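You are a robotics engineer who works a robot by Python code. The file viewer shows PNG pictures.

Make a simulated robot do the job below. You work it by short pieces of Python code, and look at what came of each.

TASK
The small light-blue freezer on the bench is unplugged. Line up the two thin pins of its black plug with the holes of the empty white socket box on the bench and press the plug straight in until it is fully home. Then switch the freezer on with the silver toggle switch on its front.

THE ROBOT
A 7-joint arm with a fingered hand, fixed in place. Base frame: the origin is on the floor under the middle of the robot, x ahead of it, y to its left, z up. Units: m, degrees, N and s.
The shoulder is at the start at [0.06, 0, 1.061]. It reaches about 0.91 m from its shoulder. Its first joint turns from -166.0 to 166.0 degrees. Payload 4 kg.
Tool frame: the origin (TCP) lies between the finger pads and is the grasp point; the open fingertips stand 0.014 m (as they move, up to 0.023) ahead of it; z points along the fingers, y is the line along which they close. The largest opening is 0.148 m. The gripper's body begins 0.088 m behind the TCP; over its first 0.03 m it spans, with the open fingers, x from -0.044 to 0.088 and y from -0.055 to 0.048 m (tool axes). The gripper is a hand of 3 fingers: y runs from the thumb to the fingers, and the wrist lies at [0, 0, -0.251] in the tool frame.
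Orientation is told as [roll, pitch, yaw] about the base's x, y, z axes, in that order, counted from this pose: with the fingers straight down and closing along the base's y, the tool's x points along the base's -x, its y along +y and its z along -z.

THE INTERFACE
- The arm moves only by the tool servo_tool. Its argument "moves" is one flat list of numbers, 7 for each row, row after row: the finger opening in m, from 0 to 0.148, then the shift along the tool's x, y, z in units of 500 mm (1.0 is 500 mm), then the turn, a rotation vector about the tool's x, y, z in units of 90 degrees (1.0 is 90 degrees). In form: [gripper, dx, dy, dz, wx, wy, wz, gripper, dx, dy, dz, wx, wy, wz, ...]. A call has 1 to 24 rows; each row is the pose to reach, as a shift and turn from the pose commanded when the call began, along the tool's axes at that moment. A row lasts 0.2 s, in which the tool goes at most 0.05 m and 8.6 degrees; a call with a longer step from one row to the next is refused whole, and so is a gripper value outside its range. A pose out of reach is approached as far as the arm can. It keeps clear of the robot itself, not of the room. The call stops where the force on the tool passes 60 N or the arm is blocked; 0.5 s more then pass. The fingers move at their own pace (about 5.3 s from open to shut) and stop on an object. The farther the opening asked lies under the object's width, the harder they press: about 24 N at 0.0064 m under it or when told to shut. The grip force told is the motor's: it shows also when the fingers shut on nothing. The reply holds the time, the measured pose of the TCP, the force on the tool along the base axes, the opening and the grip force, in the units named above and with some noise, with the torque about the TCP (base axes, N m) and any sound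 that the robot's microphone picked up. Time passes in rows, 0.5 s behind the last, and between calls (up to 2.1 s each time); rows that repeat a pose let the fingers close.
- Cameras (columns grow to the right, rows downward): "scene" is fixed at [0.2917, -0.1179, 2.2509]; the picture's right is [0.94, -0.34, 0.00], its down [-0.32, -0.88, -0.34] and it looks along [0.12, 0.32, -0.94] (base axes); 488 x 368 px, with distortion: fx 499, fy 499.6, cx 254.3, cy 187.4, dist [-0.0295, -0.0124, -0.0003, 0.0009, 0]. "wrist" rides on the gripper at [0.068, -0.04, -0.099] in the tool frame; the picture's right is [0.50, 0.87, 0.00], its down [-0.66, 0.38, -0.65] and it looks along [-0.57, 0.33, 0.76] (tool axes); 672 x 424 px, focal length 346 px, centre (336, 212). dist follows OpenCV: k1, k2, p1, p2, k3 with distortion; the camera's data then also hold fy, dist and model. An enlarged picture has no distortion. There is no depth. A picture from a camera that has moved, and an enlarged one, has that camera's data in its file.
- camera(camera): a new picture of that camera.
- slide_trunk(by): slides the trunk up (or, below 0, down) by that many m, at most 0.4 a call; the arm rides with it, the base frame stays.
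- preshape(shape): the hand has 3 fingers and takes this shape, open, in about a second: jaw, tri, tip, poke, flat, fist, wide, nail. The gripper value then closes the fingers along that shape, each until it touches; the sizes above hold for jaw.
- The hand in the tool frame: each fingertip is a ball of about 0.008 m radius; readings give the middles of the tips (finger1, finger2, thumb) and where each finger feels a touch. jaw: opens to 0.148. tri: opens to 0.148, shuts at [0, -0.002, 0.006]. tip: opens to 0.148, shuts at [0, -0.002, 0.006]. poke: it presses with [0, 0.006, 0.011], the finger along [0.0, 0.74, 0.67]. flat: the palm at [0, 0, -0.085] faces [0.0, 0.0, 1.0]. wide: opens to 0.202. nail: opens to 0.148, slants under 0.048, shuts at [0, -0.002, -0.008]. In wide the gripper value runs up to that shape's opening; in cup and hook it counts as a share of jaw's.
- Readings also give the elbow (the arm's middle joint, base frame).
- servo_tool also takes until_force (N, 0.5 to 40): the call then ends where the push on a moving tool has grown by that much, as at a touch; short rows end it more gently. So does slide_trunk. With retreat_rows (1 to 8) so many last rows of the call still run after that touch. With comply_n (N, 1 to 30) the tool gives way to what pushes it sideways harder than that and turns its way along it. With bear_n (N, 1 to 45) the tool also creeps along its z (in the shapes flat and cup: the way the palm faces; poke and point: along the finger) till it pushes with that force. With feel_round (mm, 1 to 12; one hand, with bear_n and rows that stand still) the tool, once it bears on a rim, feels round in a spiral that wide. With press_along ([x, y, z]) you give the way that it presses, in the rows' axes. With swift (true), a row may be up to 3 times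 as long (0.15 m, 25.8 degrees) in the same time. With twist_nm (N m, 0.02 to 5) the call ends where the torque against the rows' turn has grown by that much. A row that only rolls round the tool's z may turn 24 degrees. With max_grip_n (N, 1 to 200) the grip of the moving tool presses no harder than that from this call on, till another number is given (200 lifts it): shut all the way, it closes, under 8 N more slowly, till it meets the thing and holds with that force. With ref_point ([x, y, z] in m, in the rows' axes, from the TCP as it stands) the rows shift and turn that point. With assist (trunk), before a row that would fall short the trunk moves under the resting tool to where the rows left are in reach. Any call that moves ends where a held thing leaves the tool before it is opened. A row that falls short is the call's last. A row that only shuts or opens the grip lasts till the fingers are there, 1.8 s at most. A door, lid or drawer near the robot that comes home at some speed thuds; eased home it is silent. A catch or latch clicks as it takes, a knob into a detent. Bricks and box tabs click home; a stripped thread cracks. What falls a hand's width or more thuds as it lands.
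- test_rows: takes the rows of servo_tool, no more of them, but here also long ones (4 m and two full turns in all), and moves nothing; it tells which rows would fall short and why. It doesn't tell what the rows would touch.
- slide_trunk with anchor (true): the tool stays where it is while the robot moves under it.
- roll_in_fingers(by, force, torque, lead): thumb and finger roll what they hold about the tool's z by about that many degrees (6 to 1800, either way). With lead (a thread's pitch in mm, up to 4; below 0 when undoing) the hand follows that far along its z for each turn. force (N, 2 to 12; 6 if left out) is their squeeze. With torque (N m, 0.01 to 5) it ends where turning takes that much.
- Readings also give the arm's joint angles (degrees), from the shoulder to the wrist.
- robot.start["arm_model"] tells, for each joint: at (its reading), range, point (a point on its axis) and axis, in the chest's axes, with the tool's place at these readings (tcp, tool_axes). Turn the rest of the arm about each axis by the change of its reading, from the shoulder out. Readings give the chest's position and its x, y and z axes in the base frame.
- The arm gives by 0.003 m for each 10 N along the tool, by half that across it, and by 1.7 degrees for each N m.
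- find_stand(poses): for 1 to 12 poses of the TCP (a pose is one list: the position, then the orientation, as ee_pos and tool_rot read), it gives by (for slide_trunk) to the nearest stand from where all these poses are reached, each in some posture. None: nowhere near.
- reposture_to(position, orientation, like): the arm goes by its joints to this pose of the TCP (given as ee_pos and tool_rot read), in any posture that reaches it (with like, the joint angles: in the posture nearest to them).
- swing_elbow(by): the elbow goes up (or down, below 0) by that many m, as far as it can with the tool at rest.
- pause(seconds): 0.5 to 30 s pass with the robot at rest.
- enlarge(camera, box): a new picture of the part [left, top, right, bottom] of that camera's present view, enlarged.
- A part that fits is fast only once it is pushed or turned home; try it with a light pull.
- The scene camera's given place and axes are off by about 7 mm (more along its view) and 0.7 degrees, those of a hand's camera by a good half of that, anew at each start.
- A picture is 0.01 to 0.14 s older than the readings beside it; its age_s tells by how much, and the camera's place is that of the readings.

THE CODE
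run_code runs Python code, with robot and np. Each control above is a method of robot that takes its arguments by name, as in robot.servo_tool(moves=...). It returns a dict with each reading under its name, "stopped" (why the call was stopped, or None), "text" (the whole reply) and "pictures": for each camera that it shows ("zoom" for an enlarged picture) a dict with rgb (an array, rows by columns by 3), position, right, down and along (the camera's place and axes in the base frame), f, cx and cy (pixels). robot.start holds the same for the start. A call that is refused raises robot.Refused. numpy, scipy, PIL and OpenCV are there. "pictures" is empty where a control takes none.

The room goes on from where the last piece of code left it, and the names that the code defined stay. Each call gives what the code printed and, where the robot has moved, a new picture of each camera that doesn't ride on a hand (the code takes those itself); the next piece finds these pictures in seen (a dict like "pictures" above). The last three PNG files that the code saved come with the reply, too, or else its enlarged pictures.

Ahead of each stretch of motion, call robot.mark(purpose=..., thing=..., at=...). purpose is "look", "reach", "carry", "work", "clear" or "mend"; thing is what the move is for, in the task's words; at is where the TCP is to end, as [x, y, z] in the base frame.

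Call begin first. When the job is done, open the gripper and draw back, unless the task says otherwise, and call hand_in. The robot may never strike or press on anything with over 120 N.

Request:
begin()

```text
The code runs in /workdir/runs/start0.
time_s: 0.0
ee_pos: [0.1191, 0.3776, 1.2384]
tool_rot: [-0.1, 0.0, 0.0]
force: [0.3, 0.4, 0.4]
moment: [-0.03, -0.02, 0.01]
gripper_width: 0.1481
gripper_force: 0.0
shape: jaw
fingertips: [[0.0707, 0.0407, 0.0068], [-0.0712, 0.0416, 0.0054], [-0.0003, -0.0818, 0.005]]
joint angles: [-73.7, 6.0, 8.4, 73.1, -0.9, 100.9, -8.1]
elbow: [0.0734, 0.0681, 1.3922]
trunk travel left (down, up): [-0.496, 0.094]
chest position: [-0.0008, 0.0007, 1.0612]
chest axes: [[1.0, -0.0002, 0.0], [0.0002, 1.0, -0.0001], [0.0, 0.0001, 1.0]]
at 0 s; pictures: scene
```

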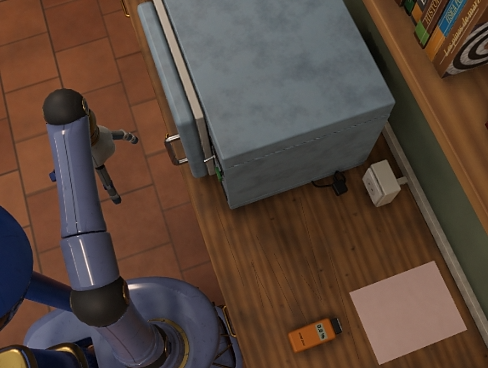

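```python
from PIL import Image
import pprint
def save(p,name,scale=1):
    im=Image.fromarray(np.asarray(p['rgb']).astype(np.uint8))
    if scale!=1: im=im.resize((int(im.width*scale),int(im.height*scale)),Image.LANCZOS)
    im.save(name)
s=robot.start
print({k:v for k,v in s.items() if k not in('pictures','text')})
print({k:v for k,v in s['pictures']['scene'].items() if k!='rgb'})
z1=robot.enlarge(camera='scene',box=[300,140,420,230])
print(z1['text'])
save(z1['pictures']['zoom'],'z1.png')
z2=robot.enlarge(camera='scene',box=[150,110,270,220])
save(z2['pictures']['zoom'],'z2.png')
w=robot.camera(camera='wrist')
save(w['pictures']['wrist'],'w.png')
print({k:v for k,v in z1['pictures']['zoom'].items() if k!='rgb'})
print({k:v for k,v in w['pictures']['wrist'].items() if k!='rgb'})
```

```text
{'stopped': None, 'time_s': 0.0, 'ee_pos': [0.1191, 0.3776, 1.2384], 'tool_rot': [-0.1, 0.0, 0.0], 'force': [0.3, 0.4, 0.4], 'moment': [-0.03, -0.02, 0.01], 'gripper_width': 0.1481, 'gripper_force': 0.0, 'shape': 'jaw', 'fingertips': [[0.0707, 0.0407, 0.0068], [-0.0712, 0.0416, 0.0054], [-0.0003, -0.0818, 0.005]], 'joint angles': [-73.7, 6.0, 8.4, 73.1, -0.9, 100.9, -8.1], 'elbow': [0.0734, 0.0681, 1.3922], 'trunk travel left (down, up)': [-0.496, 0.094], 'chest position': [-0.0008, 0.0007, 1.0612], 'chest axes': [[1.0, -0.0002, 0.0], [0.0002, 1.0, -0.0001], [0.0, 0.0001, 1.0]], 'arm_model': {'at': [-73.7, 6.02, 8.37, 73.15, -0.89, 100.89, -8.12], 'range': [[-164.0, 164.0], [-84.0, 118.0], [-147.0, 147.0], [2.0, 147.0], [-164.0, 164.0], [-115.0, 115.0], [-172.0, 172.0]], 'point': [[0.06, -0.0001, -0.1617], [0.06, -0.0002, 0.0002], [0.063, 0.01, 0.1006], [0.0749, 0.0697, 0.3312], [0.0889, 0.1634, 0.3866], [0.1195, 0.3771, 0.4281], [0.1195, 0.3771, 0.3581]], 'axis': [[0.0, 0.0001, -1.0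], [-0.9598, 0.2806, 0.0001], [0.0295, 0.1006, 0.9945], [-0.9902, 0.1386, 0.0153], [0.139, 0.9721, 0.189], [-0.9899, 0.1415, 0.0002], [-0.0001, 0.0002, -1.0]], 'slides': [False, False, False, False, False, False, False], 'tcp': [0.1194, 0.3772, 0.1775], 'tool_axes': [[-1.0, 0.0002, 0.0001], [0.0002, 1.0, 0.0002], [-0.0001, 0.0002, -1.0]]}}
{'position': array([ 0.2917, -0.1179,  2.2509]), 'right': array([ 0.9416, -0.3367,  0.    ]), 'down': array([-0.3163, -0.8845, -0.3429]), 'along': array([ 0.1154,  0.3229, -0.9394]), 'f': 499.0, 'cx': 254.3, 'cy': 187.4, 'fy': 499.6, 'dist': array([-0.0295, -0.0124, -0.0003,  0.0009,  0.    ]), 'model': 'radial', 'age_s': 0.035}
4.05 times; it has an f, cx and cy of its own
{'position': array([ 0.2917, -0.1179,  2.2509]), 'right': array([ 0.9416, -0.3367,  0.    ]), 'down': array([-0.3163, -0.8845, -0.3429]), 'along': array([ 0.1154,  0.3229, -0.9394]), 'f': 2022.5, 'cx': -185.5, 'cy': 195.8, 'age_s': 0.035}
{'position': array([0.0514, 0.3385, 1.3381]), 'right': array([-4.995e-01,  8.663e-01, -4.000e-04]), 'down': array([0.6556, 0.3783, 0.6536]), 'along': array([ 0.5663,  0.3262, -0.7568]), 'f': 345.7, 'cx': 336.0, 'cy': 212.0, 'age_s': 0.024}
at 0 s; pictures: z1.png, z2.png, w.png
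```

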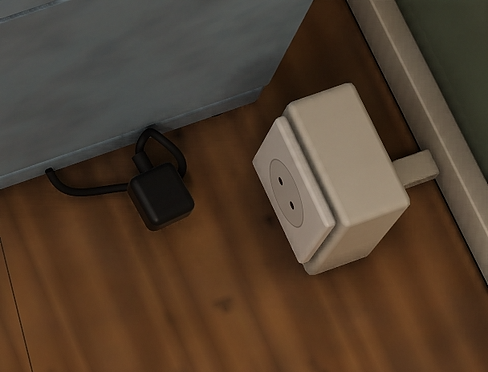

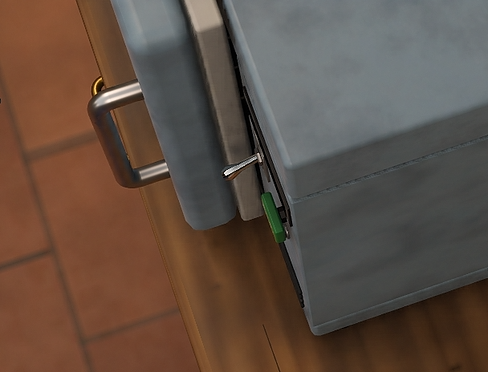

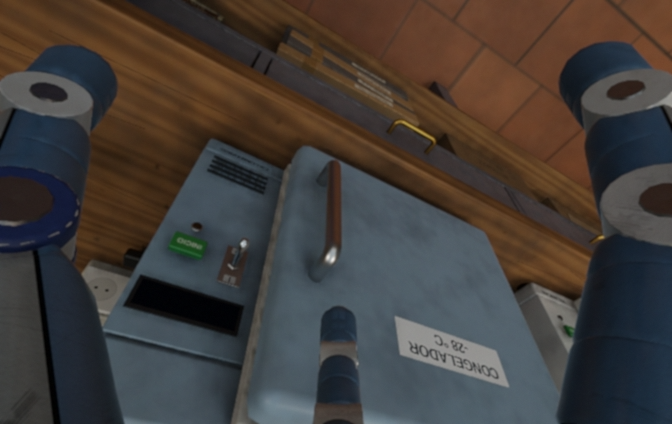

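```python
w0=w['pictures']['wrist']
za=robot.enlarge(camera='wrist',box=[150,210,280,300])['pictures']['zoom']
Image.fromarray(za['rgb']).rotate(180).save('a.png')
zb=robot.enlarge(camera='wrist',box=[60,235,172,325])['pictures']['zoom']
Image.fromarray(zb['rgb']).rotate(180).save('b.png')
zc=robot.enlarge(camera='scene',box=[305,155,365,205])['pictures']['zoom']
im=np.clip((zc['rgb']/255.)**0.5*255,0,255).astype(np.uint8)
Image.fromarray(im).resize((976,736),Image.LANCZOS).save('c.png')
for z in (za,zb,zc): print(z['rgb'].shape,{k:v for k,v in z.items() if k!='rgb'})
```

```text
(424, 672, 3) {'position': array([0.0514, 0.3385, 1.3381]), 'right': array([-4.995e-01,  8.663e-01, -4.000e-04]), 'down': array([0.6556, 0.3783, 0.6536]), 'along': array([ 0.5663,  0.3262, -0.7568]), 'f': 1628.7, 'cx': 906.0, 'cy': 9.4, 'age_s': 0.024}
(424, 672, 3) {'position': array([0.0514, 0.3385, 1.3381]), 'right': array([-4.995e-01,  8.663e-01, -4.000e-04]), 'down': array([0.6556, 0.3783, 0.6536]), 'along': array([ 0.5663,  0.3262, -0.7568]), 'f': 1628.7, 'cx': 1372.4, 'cy': -108.4, 'age_s': 0.024}
(372, 488, 3) {'position': array([ 0.2917, -0.1179,  2.2509]), 'right': array([ 0.9416, -0.3367,  0.    ]), 'down': array([-0.3163, -0.8845, -0.3429]), 'along': array([ 0.1154,  0.3229, -0.9394]), 'f': 3716.5, 'cx': -357.6, 'cy': 241.4, 'age_s': 0.035}
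at 0 s; pictures: a.png, b.png, c.png
```

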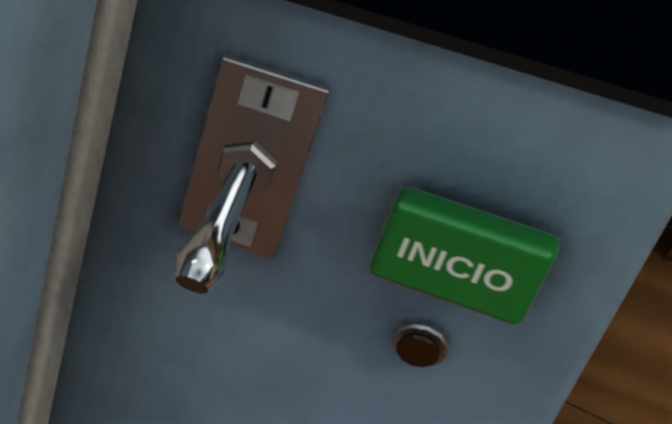

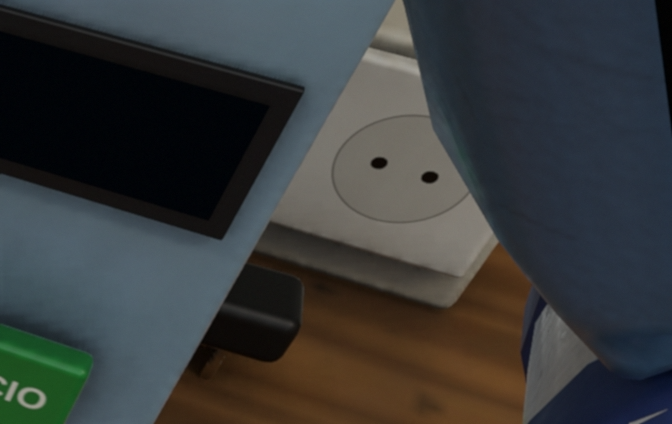

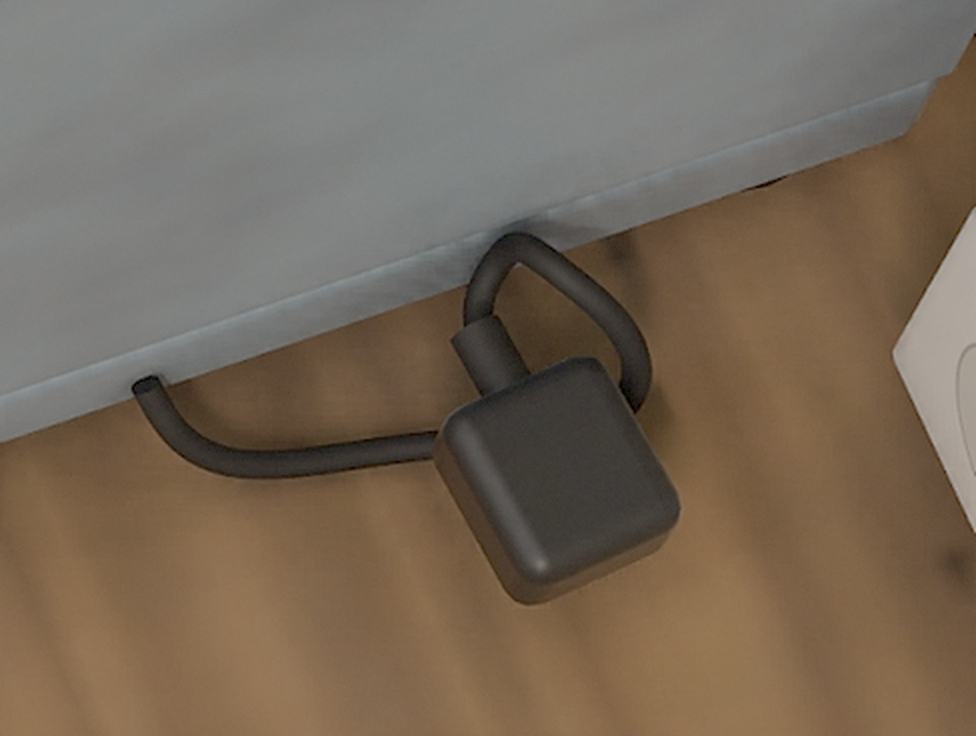

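```python
def ray(p,u,v):
    d=p['along']+p['right']*(u-p['cx'])/p['f']+p['down']*(v-p['cy'])/p.get('fy',p['f'])
    return np.array(p['position'],float),d/np.linalg.norm(d)
def tri(*rays):
    A=np.zeros((3,3));b=np.zeros(3)
    for o,d in rays:
        M=np.eye(3)-np.outer(d,d);A+=M;b+=M@o
    x=np.linalg.solve(A,b)
    return x.round(4),[round(float(np.linalg.norm(np.cross(x-o,d))),4) for o,d in rays]
def onz(r,z):
    o,d=r;return (o+d*(z-o[2])/d[2]).round(4)
def proj(p,x):
    q=np.array(x)-p['position'];zz=q@p['along']
    return np.array([p['cx']+p['f']*(q@p['right'])/zz,p['cy']+p.get('fy',p['f'])*(q@p['down'])/zz])
def fl(u,v): return 671-u,423-v
Z1=z1['pictures']['zoom'];Z2=z2['pictures']['zoom']
print('hole L',tri(ray(Z1,280.5,181),ray(zb,*fl(379,163))))
print('hole R',tri(ray(Z1,292,205),ray(zb,*fl(430,177))))
print('plate low R',tri(ray(Z1,301,263),ray(zb,*fl(463,277))))
print('box low R',tri(ray(Z1,310,275),ray(zb,*fl(449,308))))
print('toggle tip',tri(ray(Z2,225,175),ray(za,*fl(193,283))))
print('toggle base',tri(ray(Z2,259,158),ray(za,*fl(247,165))))
print('plug corner',tri(ray(zc,540/2,572/2),ray(zb,*fl(290,325))))
print('freezer front-right bottom',tri(ray(Z2,313,335),ray(w0,212,139)))
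zd=robot.enlarge(camera='wrist',box=[105,235,165,275])['pictures']['zoom']
im=np.clip((zd['rgb']/255.)**0.5*255,0,255).astype(np.uint8)
Image.fromarray(im).rotate(180).save('a.png')
save(seen['scene'] if 'scene' in globals().get('seen',{}) else s['pictures']['scene'],'b.png',2)
```

```text
hole L (array([0.762 , 0.2327, 0.9275]), [0.0053, 0.0053])
hole R (array([0.7619, 0.2135, 0.9278]), [0.0054, 0.0054])
plate low R (array([0.764 , 0.1815, 0.887 ]), [0.0059, 0.0059])
box low R (array([0.7745, 0.1764, 0.8637]), [0.0058, 0.0058])
toggle tip (array([0.3383, 0.3918, 1.0716]), [0.0047, 0.0047])
toggle base (array([0.3663, 0.391 , 1.0861]), [0.0037, 0.0037])
plug corner (array([0.6768, 0.2429, 0.8994]), [0.0053, 0.0053])
freezer front-right bottom (array([0.3697, 0.3101, 0.8755]), [0.0063, 0.0063])
at 0 s; pictures: a.png, b.png
```

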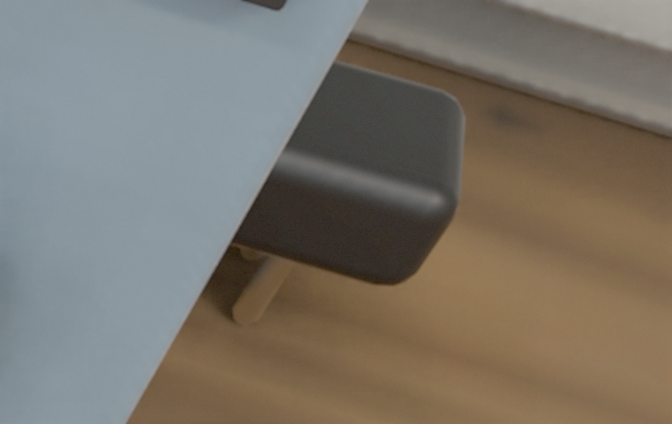

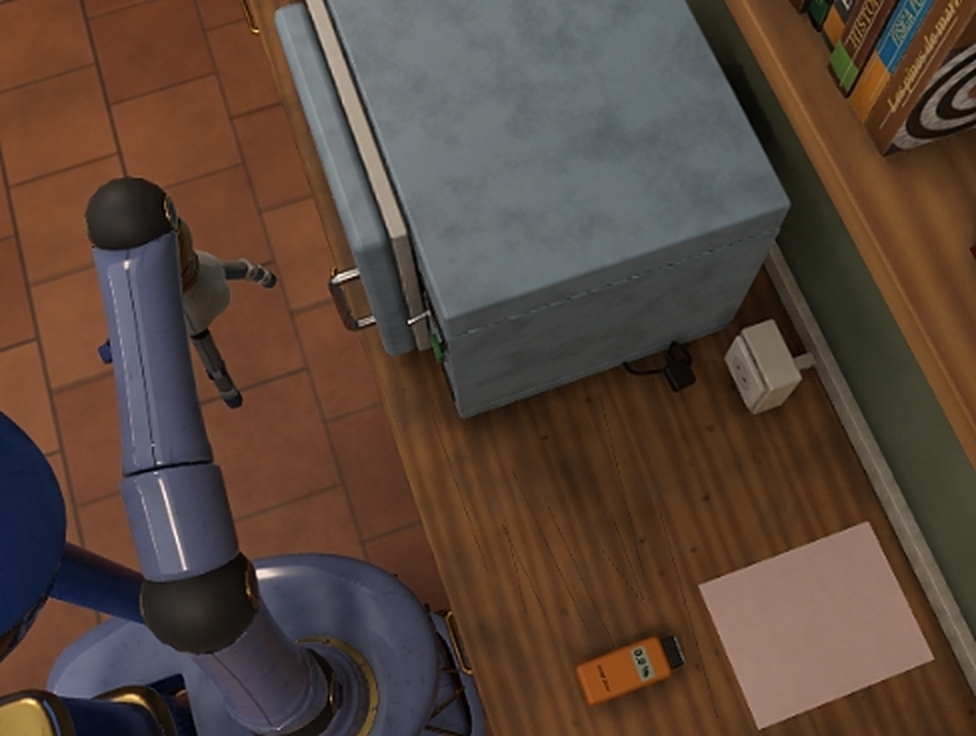

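```python
zh=robot.enlarge(camera='scene',box=[35,80,165,215])['pictures']['zoom']
save(zh,'a.png',2)
zf=robot.enlarge(camera='scene',box=[190,70,410,235])['pictures']['zoom']
save(zf,'b.png',2)
zs=robot.enlarge(camera='scene',box=[350,155,420,210])['pictures']['zoom']
save(zs,'c.png',2)
for pose in ([0.689,0.26,0.895,0,0,8],[0.689,0.26,0.895,8,-4,8],[0.689,0.26,0.895,8,-8,8],[0.689,0.26,0.895,5,-5,8]):
    r=robot.find_stand(poses=[pose]);print(pose,r['text'])
```

```text
[0.689, 0.26, 0.895, 0, 0, 8] by: None
[0.689, 0.26, 0.895, 8, -4, 8] by: None
[0.689, 0.26, 0.895, 8, -8, 8] by: None
[0.689, 0.26, 0.895, 5, -5, 8] by: None
at 0 s; pictures: scene, a.png, b.png, c.png
```

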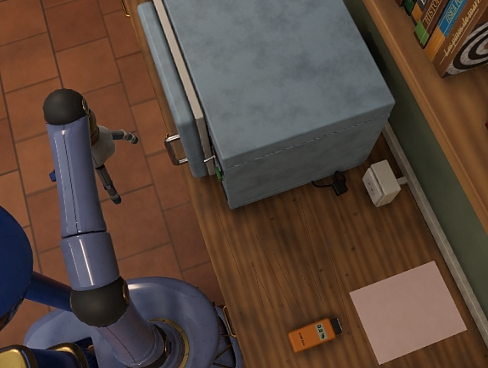

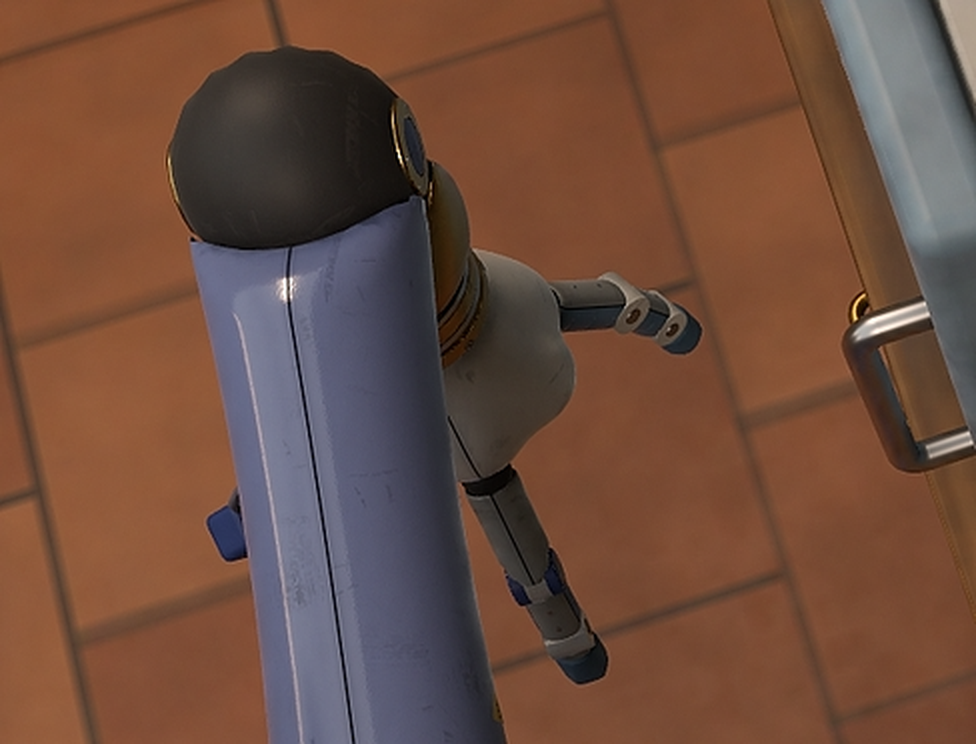

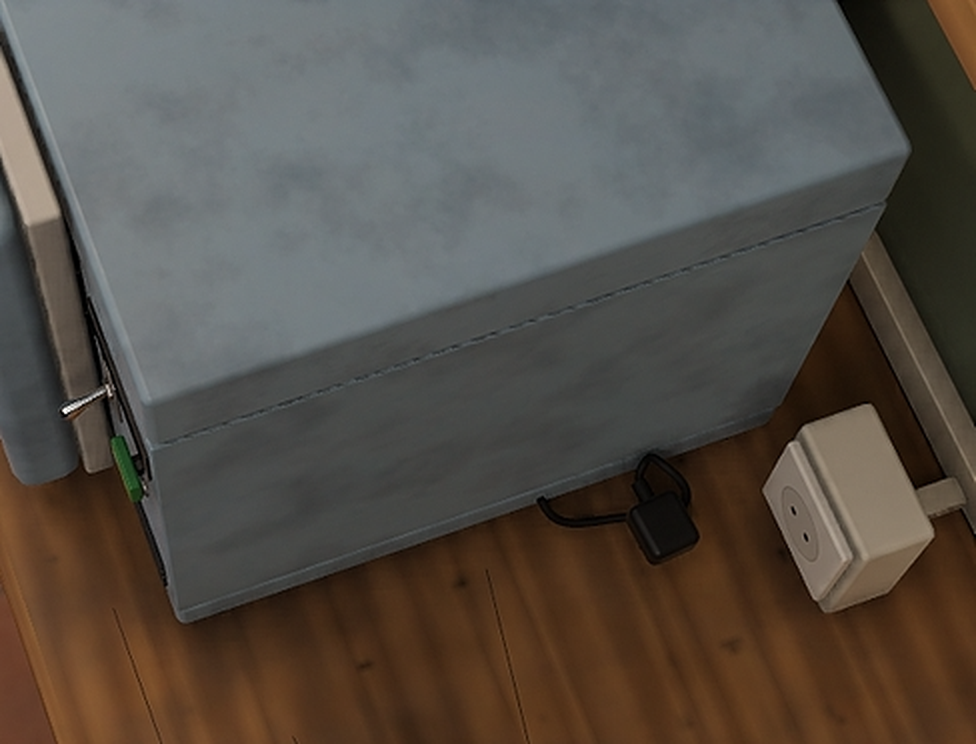

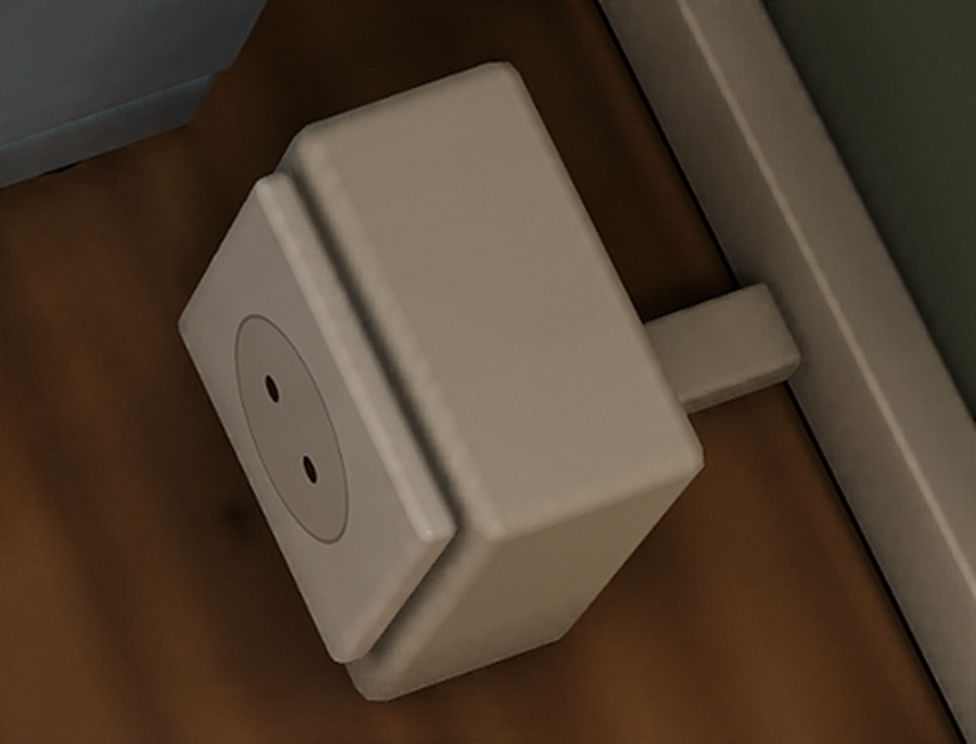

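```python
from scipy.spatial.transform import Rotation as Rot, Slerp
R0=np.diag([-1.,1,-1])
def RPY(r): return Rot.from_euler('xyz',r,degrees=True).as_matrix()@R0
def toRPY(R): return Rot.from_matrix(R@R0.T).as_euler('xyz',degrees=True).round(2)
cmdp=np.array(s['ee_pos']);cmdR=RPY([0,0,0])
def row(g,p,R,p0=None,Rr=None):
    p0=cmdp if p0 is None else p0; Rr=cmdR if Rr is None else Rr
    return [float(g)]+list(map(float,Rr.T@(np.array(p)-p0)/0.5))+list(map(float,Rot.from_matrix(Rr.T@R).as_rotvec(degrees=True)/90))
for o in ([8,-4,8],[8,-8,8],[10,-10,8],[15,-10,8],[20,-10,8],[10,-15,8],[20,0,8],[30,0,8],[45,0,8]):
    rows=row(.148,[0.2,0.17,1.2],RPY([0,0,0]))+row(.148,[0.55,0.17,1.05],RPY(o))+row(.148,[0.689,0.26,0.895],RPY(o))
    r=robot.test_rows(moves=rows)
    wr=np.array([0.689,0.26,0.895])-RPY(o)[:,2]*0.251
    print(o,wr.round(3),np.linalg.norm(wr-[0.06,0,1.061]).round(3),r['text'],robot.find_stand(poses=[[0.689,0.26,0.895]+o])['text'])
def ony(r,y):
    o,d=r;return (o+d*(y-o[1])/d[1]).round(4)
def onx(r,x):
    o,d=r;return (o+d*(x-o[0])/d[0]).round(4)
print(onz(ray(zf,185/2,622/2),0.87),onz(ray(zf,770/2,422/2),0.87))
print(ony(ray(zf,150/2,403/2),0.315),ony(ray(zf,910/2,148/2),0.315))
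print('cord exit',onz(ray(zf,541/2,499/2),0.875))
for q in [(303,130),(510,62),(703,465),(493,538)]: print('boxtop',onz(ray(zs,q[0]/2,q[1]/2),0.975))
for q in [(258,183),(432,540),(337,662),(179,326)]: print('plate',onx(ray(zs,q[0]/2,q[1]/2),0.762))
```

```text
[8, -4, 8] [0.677 0.223 1.143] 0.661 every row is in reach
fingertips at the last pose, as now bent (base frame): [[0.613, 0.291, 0.89], [0.754, 0.311, 0.9], [0.702, 0.18, 0.878]] by: None
[8, -8, 8] [0.66  0.221 1.141] 0.644 every row is in reach
fingertips at the last pose, as now bent (base frame): [[0.614, 0.291, 0.885], [0.753, 0.31, 0.904], [0.703, 0.18, 0.878]] by: None
[10, -10, 8] [0.653 0.211 1.138] 0.634 every row is in reach
fingertips at the last pose, as now bent (base frame): [[0.614, 0.291, 0.884], [0.753, 0.31, 0.908], [0.704, 0.181, 0.875]] by: None
[15, -10, 8] [0.656 0.19  1.134] 0.63 every row is in reach
fingertips at the last pose, as now bent (base frame): [[0.613, 0.291, 0.887], [0.752, 0.31, 0.912], [0.705, 0.183, 0.868]] by: 0.0
[20, -10, 8] [0.66  0.169 1.127] 0.627 every row is in reach
fingertips at the last pose, as now bent (base frame): [[0.613, 0.29, 0.891], [0.751, 0.309, 0.915], [0.705, 0.186, 0.862]] by: 0.0
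[10, -15, 8] [0.632 0.208 1.134] 0.613 every row is in reach
fingertips at the last pose, as now bent (base frame): [[0.615, 0.291, 0.878], [0.751, 0.31, 0.914], [0.705, 0.181, 0.875]] by: 0.0
[20, 0, 8] [0.701 0.175 1.131] 0.668 would fall short: row 3 (row 3: the arm is stretched; short by 0.009 m and 0.0 degrees; the last pose is in reach with the trunk moved by 0.05 m; with assist the robot looks for a place from which the rows are in reach)
fingertips at the last pose, as now bent (base frame): [[0.613, 0.29, 0.903], [0.754, 0.31, 0.903], [0.7, 0.185, 0.861]] by: None
[30, 0, 8] [0.706 0.136 1.112] 0.663 every row is in reach
fingertips at the last pose, as now bent (base frame): [[0.614, 0.288, 0.91], [0.754, 0.308, 0.91], [0.699, 0.192, 0.849]] by: None
[45, 0, 8] [0.714 0.084 1.072] 0.659 every row is in reach
fingertips at the last pose, as now bent (base frame): [[0.614, 0.283, 0.92], [0.755, 0.302, 0.92], [0.697, 0.206, 0.833]] by: None
[0.3773 0.3165 0.87  ] [0.7966 0.3175 0.87  ]
[0.3749 0.315  1.2382] [0.7896 0.315  1.2467]
cord exit [0.6282 0.3164 0.875 ]
boxtop [0.7767 0.2746 0.975 ]
boxtop [0.823  0.2741 0.975 ]
boxtop [0.8223 0.1808 0.975 ]
boxtop [0.776  0.1808 0.975 ]
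plate [0.762  0.266  0.9782]
plate [0.762  0.1831 0.9813]
plate [0.762  0.1843 0.8996]
plate [0.762  0.2655 0.8981]
at 0 s; pictures: scene
```

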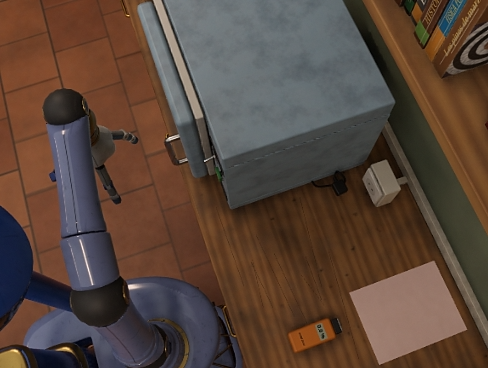

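```python
from scipy.interpolate import CubicSpline
AM=s['arm_model']
def fk(q,chest=(0,0,1.0612)):
    T=np.eye(4);pts=[]
    for i in range(7):
        a=np.array(AM['axis'][i]);a=a/np.linalg.norm(a);p=np.array(AM['point'][i])
        pts.append(T[:3,:3]@p+T[:3,3]+chest)
        Ri=Rot.from_rotvec(a*np.radians(q[i]-AM['at'][i])).as_matrix()
        Ti=np.eye(4);Ti[:3,:3]=Ri;Ti[:3,3]=p-Ri@p;T=T@Ti
    return T[:3,:3]@np.array(AM['tcp'])+T[:3,3]+chest,T[:3,:3]@np.array(AM['tool_axes']).T,np.array(pts)
cmdg=0.148
def show(r):
    for k in ('stopped','time_s','ee_pos','tool_rot','force','moment','gripper_width','gripper_force','fingertips','joint angles','elbow','chest position'): print(k,r.get(k))
def bez(P,t):
    P=[np.array(p,float) for p in P]
    while len(P)>1: P=[(1-t)*a+t*b for a,b in zip(P[:-1],P[1:])]
    return P[0]
def ease(n,k=3):
    v=np.array([min(1,(i+1)/(k+.5),(n-i)/(k+.5)) for i in range(n)]);return np.cumsum(v)/v.sum()
def path(ctrl,R1,g1,n,k=3):
    P=[cmdp]+list(ctrl);ts=np.linspace(0,1,400);X=np.array([bez(P,t) for t in ts])
    L=np.r_[0,np.cumsum(np.linalg.norm(np.diff(X,axis=0),axis=1))]+ts*1e-9
    sl=Slerp([0,1],Rot.from_matrix([cmdR,R1]));out=[]
    for u in ease(n,k):
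        u=min(u,1.)
        out.append((cmdg+(g1-cmdg)*u,bez(P,np.interp(u*L[-1],L,ts)),sl(u).as_matrix()))
    return out
def flat(W): return sum([row(*w_) for w_ in W],[])
def go(W,**kw):
    global cmdp,cmdR,cmdg,last
    r=robot.servo_tool(moves=flat(W),**kw);last=r
    cmdg=W[-1][0]
    if r['stopped']: cmdp=np.array(r['ee_pos']);cmdR=RPY(r['tool_rot'])
    else: cmdp=np.array(W[-1][1]);cmdR=W[-1][2]
    print(r['text']);return r
W=path([[0.14,0.18,1.22],[0.30,0.10,1.10],[0.54,0.17,1.01]],RPY([6,-4,6]),0.08,19)
print(np.array([w_[1] for w_ in W]).round(3))
t=robot.test_rows(moves=flat(W));print(t['text'])
if 'every row' in t['text']:
    robot.mark(purpose='reach',thing='black plug',at=[0.54,0.17,1.01])
    r=go(W)
    w1=robot.camera(camera='wrist')['pictures']['wrist'];save(w1,'a.png',1.5)
```

```text
[[0.12  0.367 1.237]
 [0.124 0.347 1.235]
 [0.131 0.317 1.229]
 [0.143 0.284 1.22 ]
 [0.159 0.253 1.208]
 [0.179 0.226 1.194]
 [0.203 0.203 1.179]
 [0.229 0.184 1.162]
 [0.258 0.169 1.145]
 [0.288 0.158 1.128]
 [0.319 0.15  1.11 ]
 [0.351 0.146 1.093]
 [0.384 0.145 1.077]
 [0.417 0.146 1.061]
 [0.45  0.15  1.047]
 [0.483 0.156 1.032]
 [0.512 0.162 1.021]
 [0.531 0.167 1.014]
 [0.54  0.17  1.01 ]]
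every row is in reach
fingertips at the last pose, as now bent (base frame): [[0.466, 0.203, 1.003], [0.606, 0.218, 1.013], [0.55, 0.089, 0.995]]
time_s: 4.3
ee_pos: [0.5412, 0.1703, 1.0088]
tool_rot: [5.8, -3.8, 6.0]
force: [0.3, -0.3, -0.1]
moment: [0.01, 0.03, 0.01]
gripper_width: 0.0799
gripper_force: 0.0
shape: jaw
fingertips: [[0.0405, 0.0236, 0.0058], [-0.0416, 0.0237, 0.0056], [-0.001, -0.0476, 0.0062]]
joint angles: [-42.2, 29.0, -35.4, 87.4, 23.9, 65.7, -94.7]
elbow: [0.2109, 0.1116, 1.3409]
joints allow a turn about the tool's z of: [290.0, -90.0]
trunk travel left (down, up): [-0.496, 0.094]
chest position: [-0.0007, 0.0007, 1.0612]
chest axes: [[1.0, 0.0, -0.0001], [0.0, 1.0, -0.0002], [0.0001, 0.0002, 1.0]]
at 4 s; pictures: scene, a.png
```

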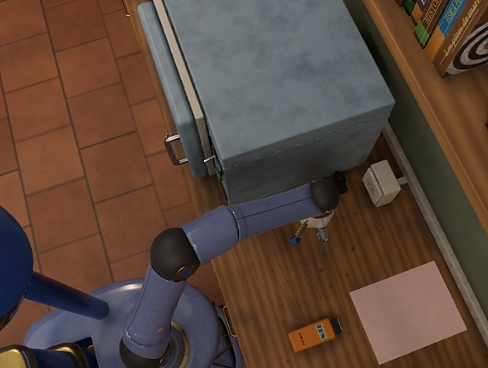

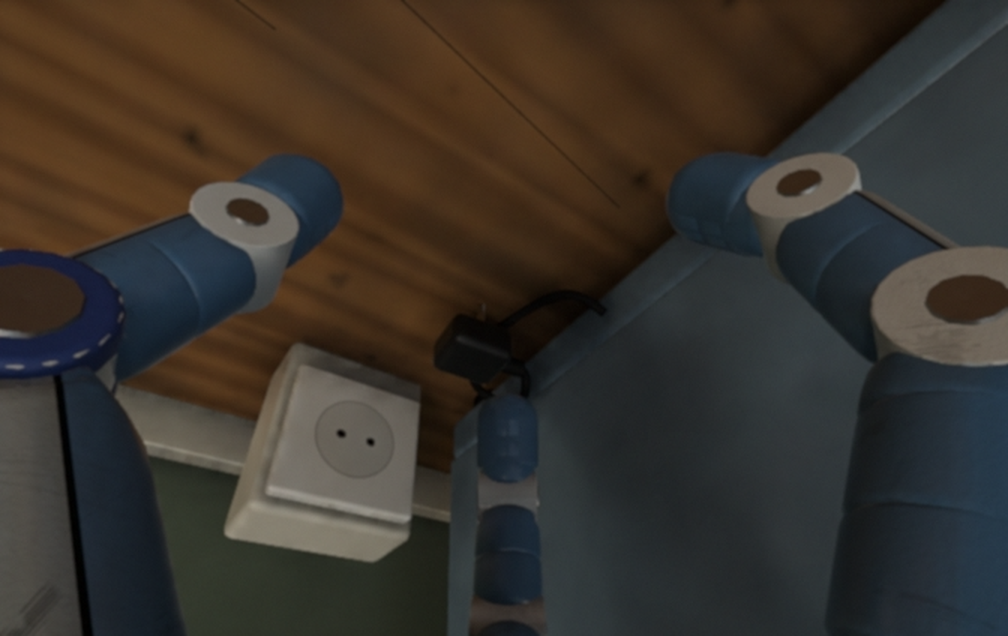

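```python
def zoom(cam,box,name=None,gam=0.6,flip=None,sc=1.5):
    p=robot.enlarge(camera=cam,box=[int(b) for b in box])['pictures']['zoom']
    p=dict(p)
    if flip is None: flip=cam=='wrist'
    im=Image.fromarray(np.asarray(p['rgb']).astype(np.uint8))
    if flip:
        im=im.rotate(180);p['cx']=im.width-p['cx'];p['cy']=im.height-p['cy'];p['right']=-p['right'];p['down']=-p['down']
    im=im.resize((int(im.width*sc),int(im.height*sc)),Image.LANCZOS)
    for k in('f','cx','cy'): p[k]=p[k]*sc
    p['raw']=np.asarray(im)
    p['rgb']=np.clip((np.asarray(im)/255.)**gam*255,0,255).astype(np.uint8)
    if name: save(p,name)
    return p
r1=last
p1=zoom('wrist',[275,185,405,275],'a.png',0.45)
s1=zoom('wrist',[130,220,300,385],'b.png',0.8)
print({k:v for k,v in p1.items() if k not in('rgb','raw')})
print({k:v for k,v in s1.items() if k not in('rgb','raw')})
print({k:v for k,v in w1.items() if k not in('rgb','raw')})
```

```text
{'position': array([0.4732, 0.1143, 1.0991]), 'right': array([ 0.5917, -0.8043, -0.0532]), 'down': array([-0.5723, -0.3728, -0.7304]), 'along': array([ 0.5676,  0.4627, -0.6809]), 'f': 2443.05, 'cx': 532.2, 'cy': 445.20000000000005, 'age_s': 0.023}
{'position': array([0.4732, 0.1143, 1.0991]), 'right': array([ 0.5917, -0.8043, -0.0532]), 'down': array([-0.5723, -0.3728, -0.7304]), 'along': array([ 0.5676,  0.4627, -0.6809]), 'f': 1332.6, 'cx': 37.650000000000034, 'cy': 666.9000000000001, 'age_s': 0.023}
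{'position': array([0.4732, 0.1143, 1.0991]), 'right': array([-0.5917,  0.8043,  0.0532]), 'down': array([0.5723, 0.3728, 0.7304]), 'along': array([ 0.5676,  0.4627, -0.6809]), 'f': 345.7, 'cx': 336.0, 'cy': 212.0, 'age_s': 0.023}
at 4 s; pictures: a.png, b.png
```

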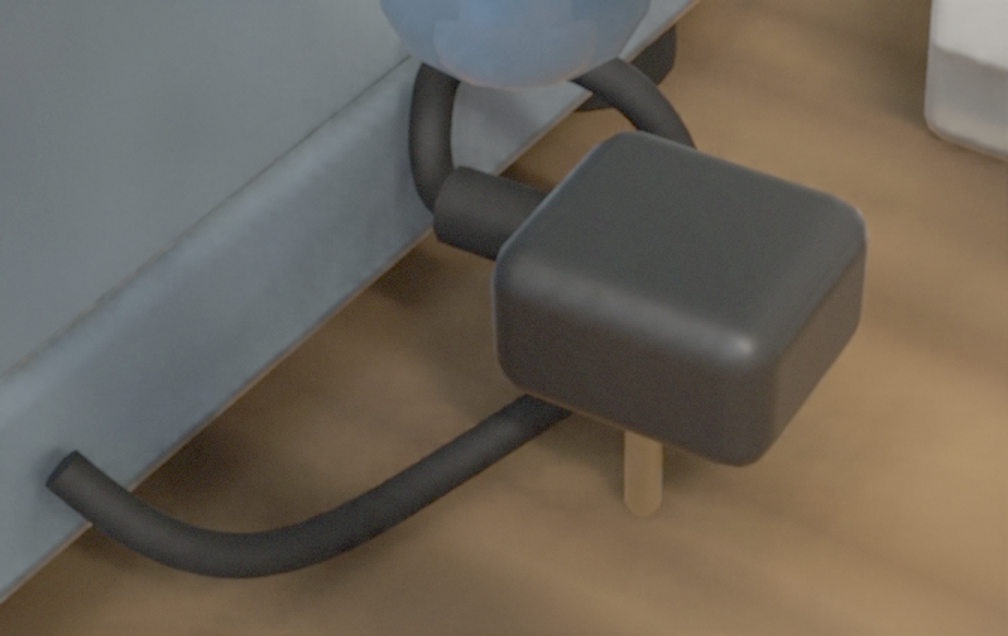

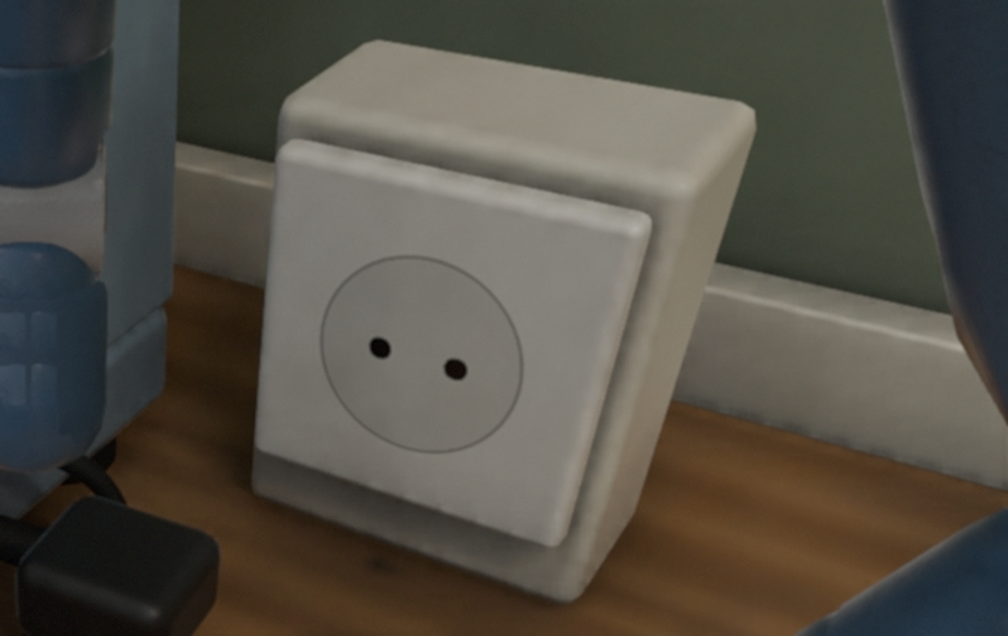

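```python
from scipy.optimize import least_squares
def mk(p,cam,shot,sx=1,sy=None,flip=False):
    q={k:np.array(p[k],float) for k in('position','right','down','along')}
    q.update(f=p['f'],cx=p['cx'],cy=p['cy'],cam=cam,shot=shot,sx=sx,sy=sy or sx,flip=flip,sign=1)
    if cam=='wrist' and 'raw' in p: q['sign']=-1
    return q
V={'zs':mk(zs,'scene',None,2),'zf':mk(zf,'scene',None,2),'zc':mk(zc,'scene',None,2,736/372),'Z2':mk(Z2,'scene',None),
   'za':mk(za,'wrist',0,flip=True),'zb':mk(zb,'wrist',0,flip=True),'zd':mk(zd,'wrist',0,flip=True),'w0':mk(w0,'wrist',0),
   'w1':mk(w1,'wrist',1,1.5),'p1':mk(p1,'wrist',1),'s1':mk(s1,'wrist',1)}
def campose(v,C):
    M=np.array([v['right']*v['sign'],v['down']*v['sign'],v['along']]).T
    U,_,Vt=np.linalg.svd(M);M=U@Vt
    e=C[v['cam']];o=v['position']+M@e[:3];M=M@Rot.from_rotvec(e[3:]).as_matrix()
    if v['shot'] is not None and v['shot'] in C:
        e=C[v['shot']];o=o+e[:3];M=Rot.from_rotvec(e[3:]).as_matrix()@M
    return o,M
def cray(v,u,w_,C):
    if isinstance(v,str): v=V[v]
    u=u/v['sx'];w_=w_/v['sy']
    if v['flip']: u,w_=672-u,424-w_
    o,M=campose(v,C)
    d=M@np.array([v['sign']*(u-v['cx'])/v['f'],v['sign']*(w_-v['cy'])/v['f'],1]);return o,d/np.linalg.norm(d)
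def cproj(v,X,C):
    if isinstance(v,str): v=V[v]
    o,M=campose(v,C);q=M.T@(np.array(X)-o)
    u=v['cx']+v['sign']*v['f']*q[0]/q[2];w_=v['cy']+v['sign']*v['f']*q[1]/q[2]
    if v['flip']: u,w_=672-u,424-w_
    return np.array([u*v['sx'],w_*v['sy']])
F={'hL':[('zs',272,389,1.5),('zb',379,163,1),('s1',380,348,1)],
   'hR':[('zs',310,469,1.5),('zb',430,177,1),('s1',455.5,369.5,1)],
   'knot':[('zs',235,517,4),('zd',512,117,6),('s1',378,565,3)],
   'rear':[('zs',192,122,4),('s1',164,390,4)],
   'cord':[('zc',146,385,3),('p1',62,470,4)],
   'scr':[('zf',487,570,2),('w1',620,207,2)],
   'knot2':[('zf',462,581,1.5),('w1',640,180,2)],
   'knot3':[('zf',731,647,1.5),('w1',338,279,2)],
   'ttip':[('Z2',225,175,2),('za',193,283,3)],
   'tbase':[('Z2',259,158,2),('za',247,165,3)],
   'front':[('Z2',313,335,2),('w0',212,139,1.5)],
   'pin':[('zd',245,315,3),('p1',643,502,3)]}
SIL={'p1':[(495,275),(497,320),(501,360),(520,388),(600,422),(700,457),(740,465),(765,452),(810,392),(855,330),(863,290),(866,240),(850,205),(780,178),(700,150),(640,131),(605,143),(560,187),(510,238)],
 'zc':[(436,445),(452,413),(500,390),(570,359),(603,368),(640,428),(678,497),(677,522),(660,547),(600,577),(530,603),(510,592),(470,525),(437,468)],
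 'zd':[(340,62),(400,78),(445,92),(464,120),(460,190),(440,238),(410,278),(385,284),(300,264),(240,246)]}
import itertools,cv2
from scipy.spatial import ConvexHull
SG=np.array(list(itertools.product([-1,1],repeat=3)))
def raybox(o,d,c,R,h,rad):
    P=c+(SG*(h-rad))@R.T-o
    a=np.cross(d,[0.3,0.5,0.1]);a/=np.linalg.norm(a);b=np.cross(d,a)
    Q=np.c_[P@a,P@b];H=ConvexHull(Q);q=Q[H.vertices];q2=np.roll(q,-1,0);e=q2-q
    t=np.clip(-(q*e).sum(1)/(e*e).sum(1),0,1);dist=np.linalg.norm(q+t[:,None]*e,axis=1).min()
    if (H.equations[:,2]<0).all(): dist=-dist
    return dist-rad
def solve(nsh,extra=None):
    names=list(F)
    def unpack(x):
        C={'scene':x[:6],'wrist':x[6:12]};k=12
        for i in range(nsh): C[i]=x[k:k+6];k+=6
        P={n:x[k+3*i:k+3*i+3] for i,n in enumerate(names)};k+=3*len(names)
        return C,P,x[k:]
    C0={'scene':np.zeros(6),'wrist':np.zeros(6)}
    x0=np.r_[np.zeros(12+6*nsh),np.concatenate([tri(*[cray(o[0],o[1],o[2],C0) for o in F[n]])[0] for n in names]),[0.69,0.26,0.89,0,0,0.14,0.018,0.02,0.01,0.004]]
    def res(x):
        C,P,B=unpack(x);r=[C['scene']/np.r_[.005,.005,.009,[np.radians(.5)]*3],C['wrist']/np.r_[.003,.003,.004,[np.radians(.3)]*3]]
        for i in range(nsh): r.append(C[i]/np.r_[[.0004]*3,[np.radians(.06)]*3])
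        for n in names:
            for v,u,w_,sg in F[n]: r.append((cproj(v,P[n],C)-[u,w_])/sg)
        Rb=Rot.from_rotvec(B[3:6]).as_matrix()
        for v in SIL: r.append([raybox(*cray(v,u,w_,C),B[:3],Rb,B[6:9],B[9])/0.0004 for u,w_ in SIL[v]])
        r.append([(P['hL'][2]-P['hR'][2])/.0001,(np.linalg.norm(P['hL']-P['hR'])-.019)/.0002]+[(P[n][2]-P['knot'][2])/.0003 for n in('scr','knot2','knot3')])
        if extra: r.append(extra(C,P,B))
        return np.concatenate(r)
    o=least_squares(res,x0,x_scale=0.001,loss='soft_l1');sd=np.sqrt(np.diag(np.linalg.inv(o.jac.T@o.jac)))
    C,P,B=unpack(o.x);Cs,Ps,Bs=unpack(sd)
    print('cost',o.cost,len(o.fun))
    for k in C: print(k,(C[k][:3]*1000).round(1),np.degrees(C[k][3:]).round(2))
    for n in P: print(n,P[n].round(4),(Ps[n]*1000).round(1))
    print('plug',B[:3].round(4),np.degrees(B[3:6]).round(1),(2*B[6:9]).round(4),B[9].round(4),'sd',(Bs*1000).round(1))
    return C,P,B
C,P,B=solve(2)
for v,rr in(('w0',s),('w1',r1)):
    for ft in rr['fingertips']:
        X=np.array(rr['ee_pos'])+RPY(rr['tool_rot'])@ft
        print(v,cproj(v,X,C).round(1),cproj(v,X,{'wrist':np.zeros(6)}).round(1))
```

```text
cost 6.9916387229589025 126
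scene [-0.9  1.  -7.7] [-0.55 -0.28  0.27]
wrist [-0.3  0.   3.4] [ 0.13 -0.43  0.22]
0 [-0.  -0.1 -0. ] [-0.01  0.   -0.02]
1 [0.  0.1 0. ] [ 0. -0.  0.]
hL [0.7507 0.2237 0.9295] [4.2 4.1 4.5]
hR [0.7508 0.2047 0.9295] [4.2 4.  4.5]
knot [0.7534 0.2162 0.8641] [4.5 4.2 4.8]
rear [0.777  0.2998 0.8799] [4.6 4.5 5.2]
cord [0.6104 0.2972 0.8936] [4.  4.2 4.7]
scr [0.5646 0.2723 0.8641] [4.1 4.2 4.8]
knot2 [0.5466 0.27   0.8641] [4.1 4.2 4.8]
knot3 [0.696  0.1678 0.8641] [4.4 4.1 4.8]
ttip [0.3279 0.3835 1.0781] [4.1 3.5 4.6]
tbase [0.3559 0.3834 1.0915] [4.1 3.6 4.5]
front [0.3596 0.302  0.8829] [4.4 4.2 6. ]
pin [0.6682 0.2513 0.8649] [4.1 4.1 4.5]
plug [0.6775 0.2511 0.8948] [1.4 0.2 5.3] [0.0356 0.0397 0.0247] 0.0067 sd [ 4.1  4.1  4.5 19.  32.8 14.   0.4  0.3  0.4  0.8]
w0 [580.9  70.2] [568.7  75.6]
w0 [340.8 313.7] [337.1 311. ]
w0 [96.5 77.1] [99.6 79. ]
w1 [697.8 189.8] [687.2 193.9]
w1 [508.1 405.5] [503.2 402.8]
w1 [316.4 192.4] [317.1 194.4]
at 4 s; pictures: none, as the robot has not moved
```

```python
h1=zoom('scene',[275,170,365,252],'a.png',0.7,sc=2)
e1=zoom('scene',[135,215,215,290],'b.png',0.7,sc=2)
t1=zoom('wrist',[110,70,590,373],'c.png',0.7,flip=False,sc=2)
p_,R_,pts1=fk(r1['joint angles']);print(p_,toRPY(R_),pts1.round(4))
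V['h1']=mk(h1,'scene',None);V['e1']=mk(e1,'scene',None);V['zh']=mk(zh,'scene',None,2);V['t1']=mk(t1,'wrist',1);V['t1']['sign']=1
print(cproj('h1',pts1[5],C),cproj('e1',pts1[3],C),cproj('e1',r1['elbow'],C),[cproj('h1',p_+R_@f,C) for f in r1['fingertips']])
p_,R_,pts0=fk(AM['at']);print(cproj('zh',pts0[5],C),[cproj('zh',p_+R_@f,C) for f in s['fingertips']])
```

```text
[0.54141091 0.17055676 1.01023456] [ 5.72 -3.84  6.01] [[ 6.0000e-02 -1.0000e-04  8.9950e-01]
 [ 6.0000e-02 -2.0000e-04  1.0614e+00]
 [ 9.6300e-02  3.2700e-02  1.1497e+00]
 [ 2.1440e-01  1.1130e-01  1.3414e+00]
 [ 3.2250e-01  1.2970e-01  1.3372e+00]
 [ 5.2750e-01  1.4390e-01  1.2590e+00]
 [ 5.3140e-01  1.5130e-01  1.1895e+00]]
[494.38375644 253.53728157] [510.51318666 387.68970557] [492.57574917 392.97495764] [array([235.07371787, 419.98031258]), array([488.23168039, 294.9949671 ]), array([478.56576759, 577.48423829])]
[312.61278953 181.03533044] [array([347.63045703, 451.14777324]), array([683.50174046, 339.10064464]), array([591.97089115, 662.51857044])]
at 4 s; pictures: a.png, b.png, c.png
```

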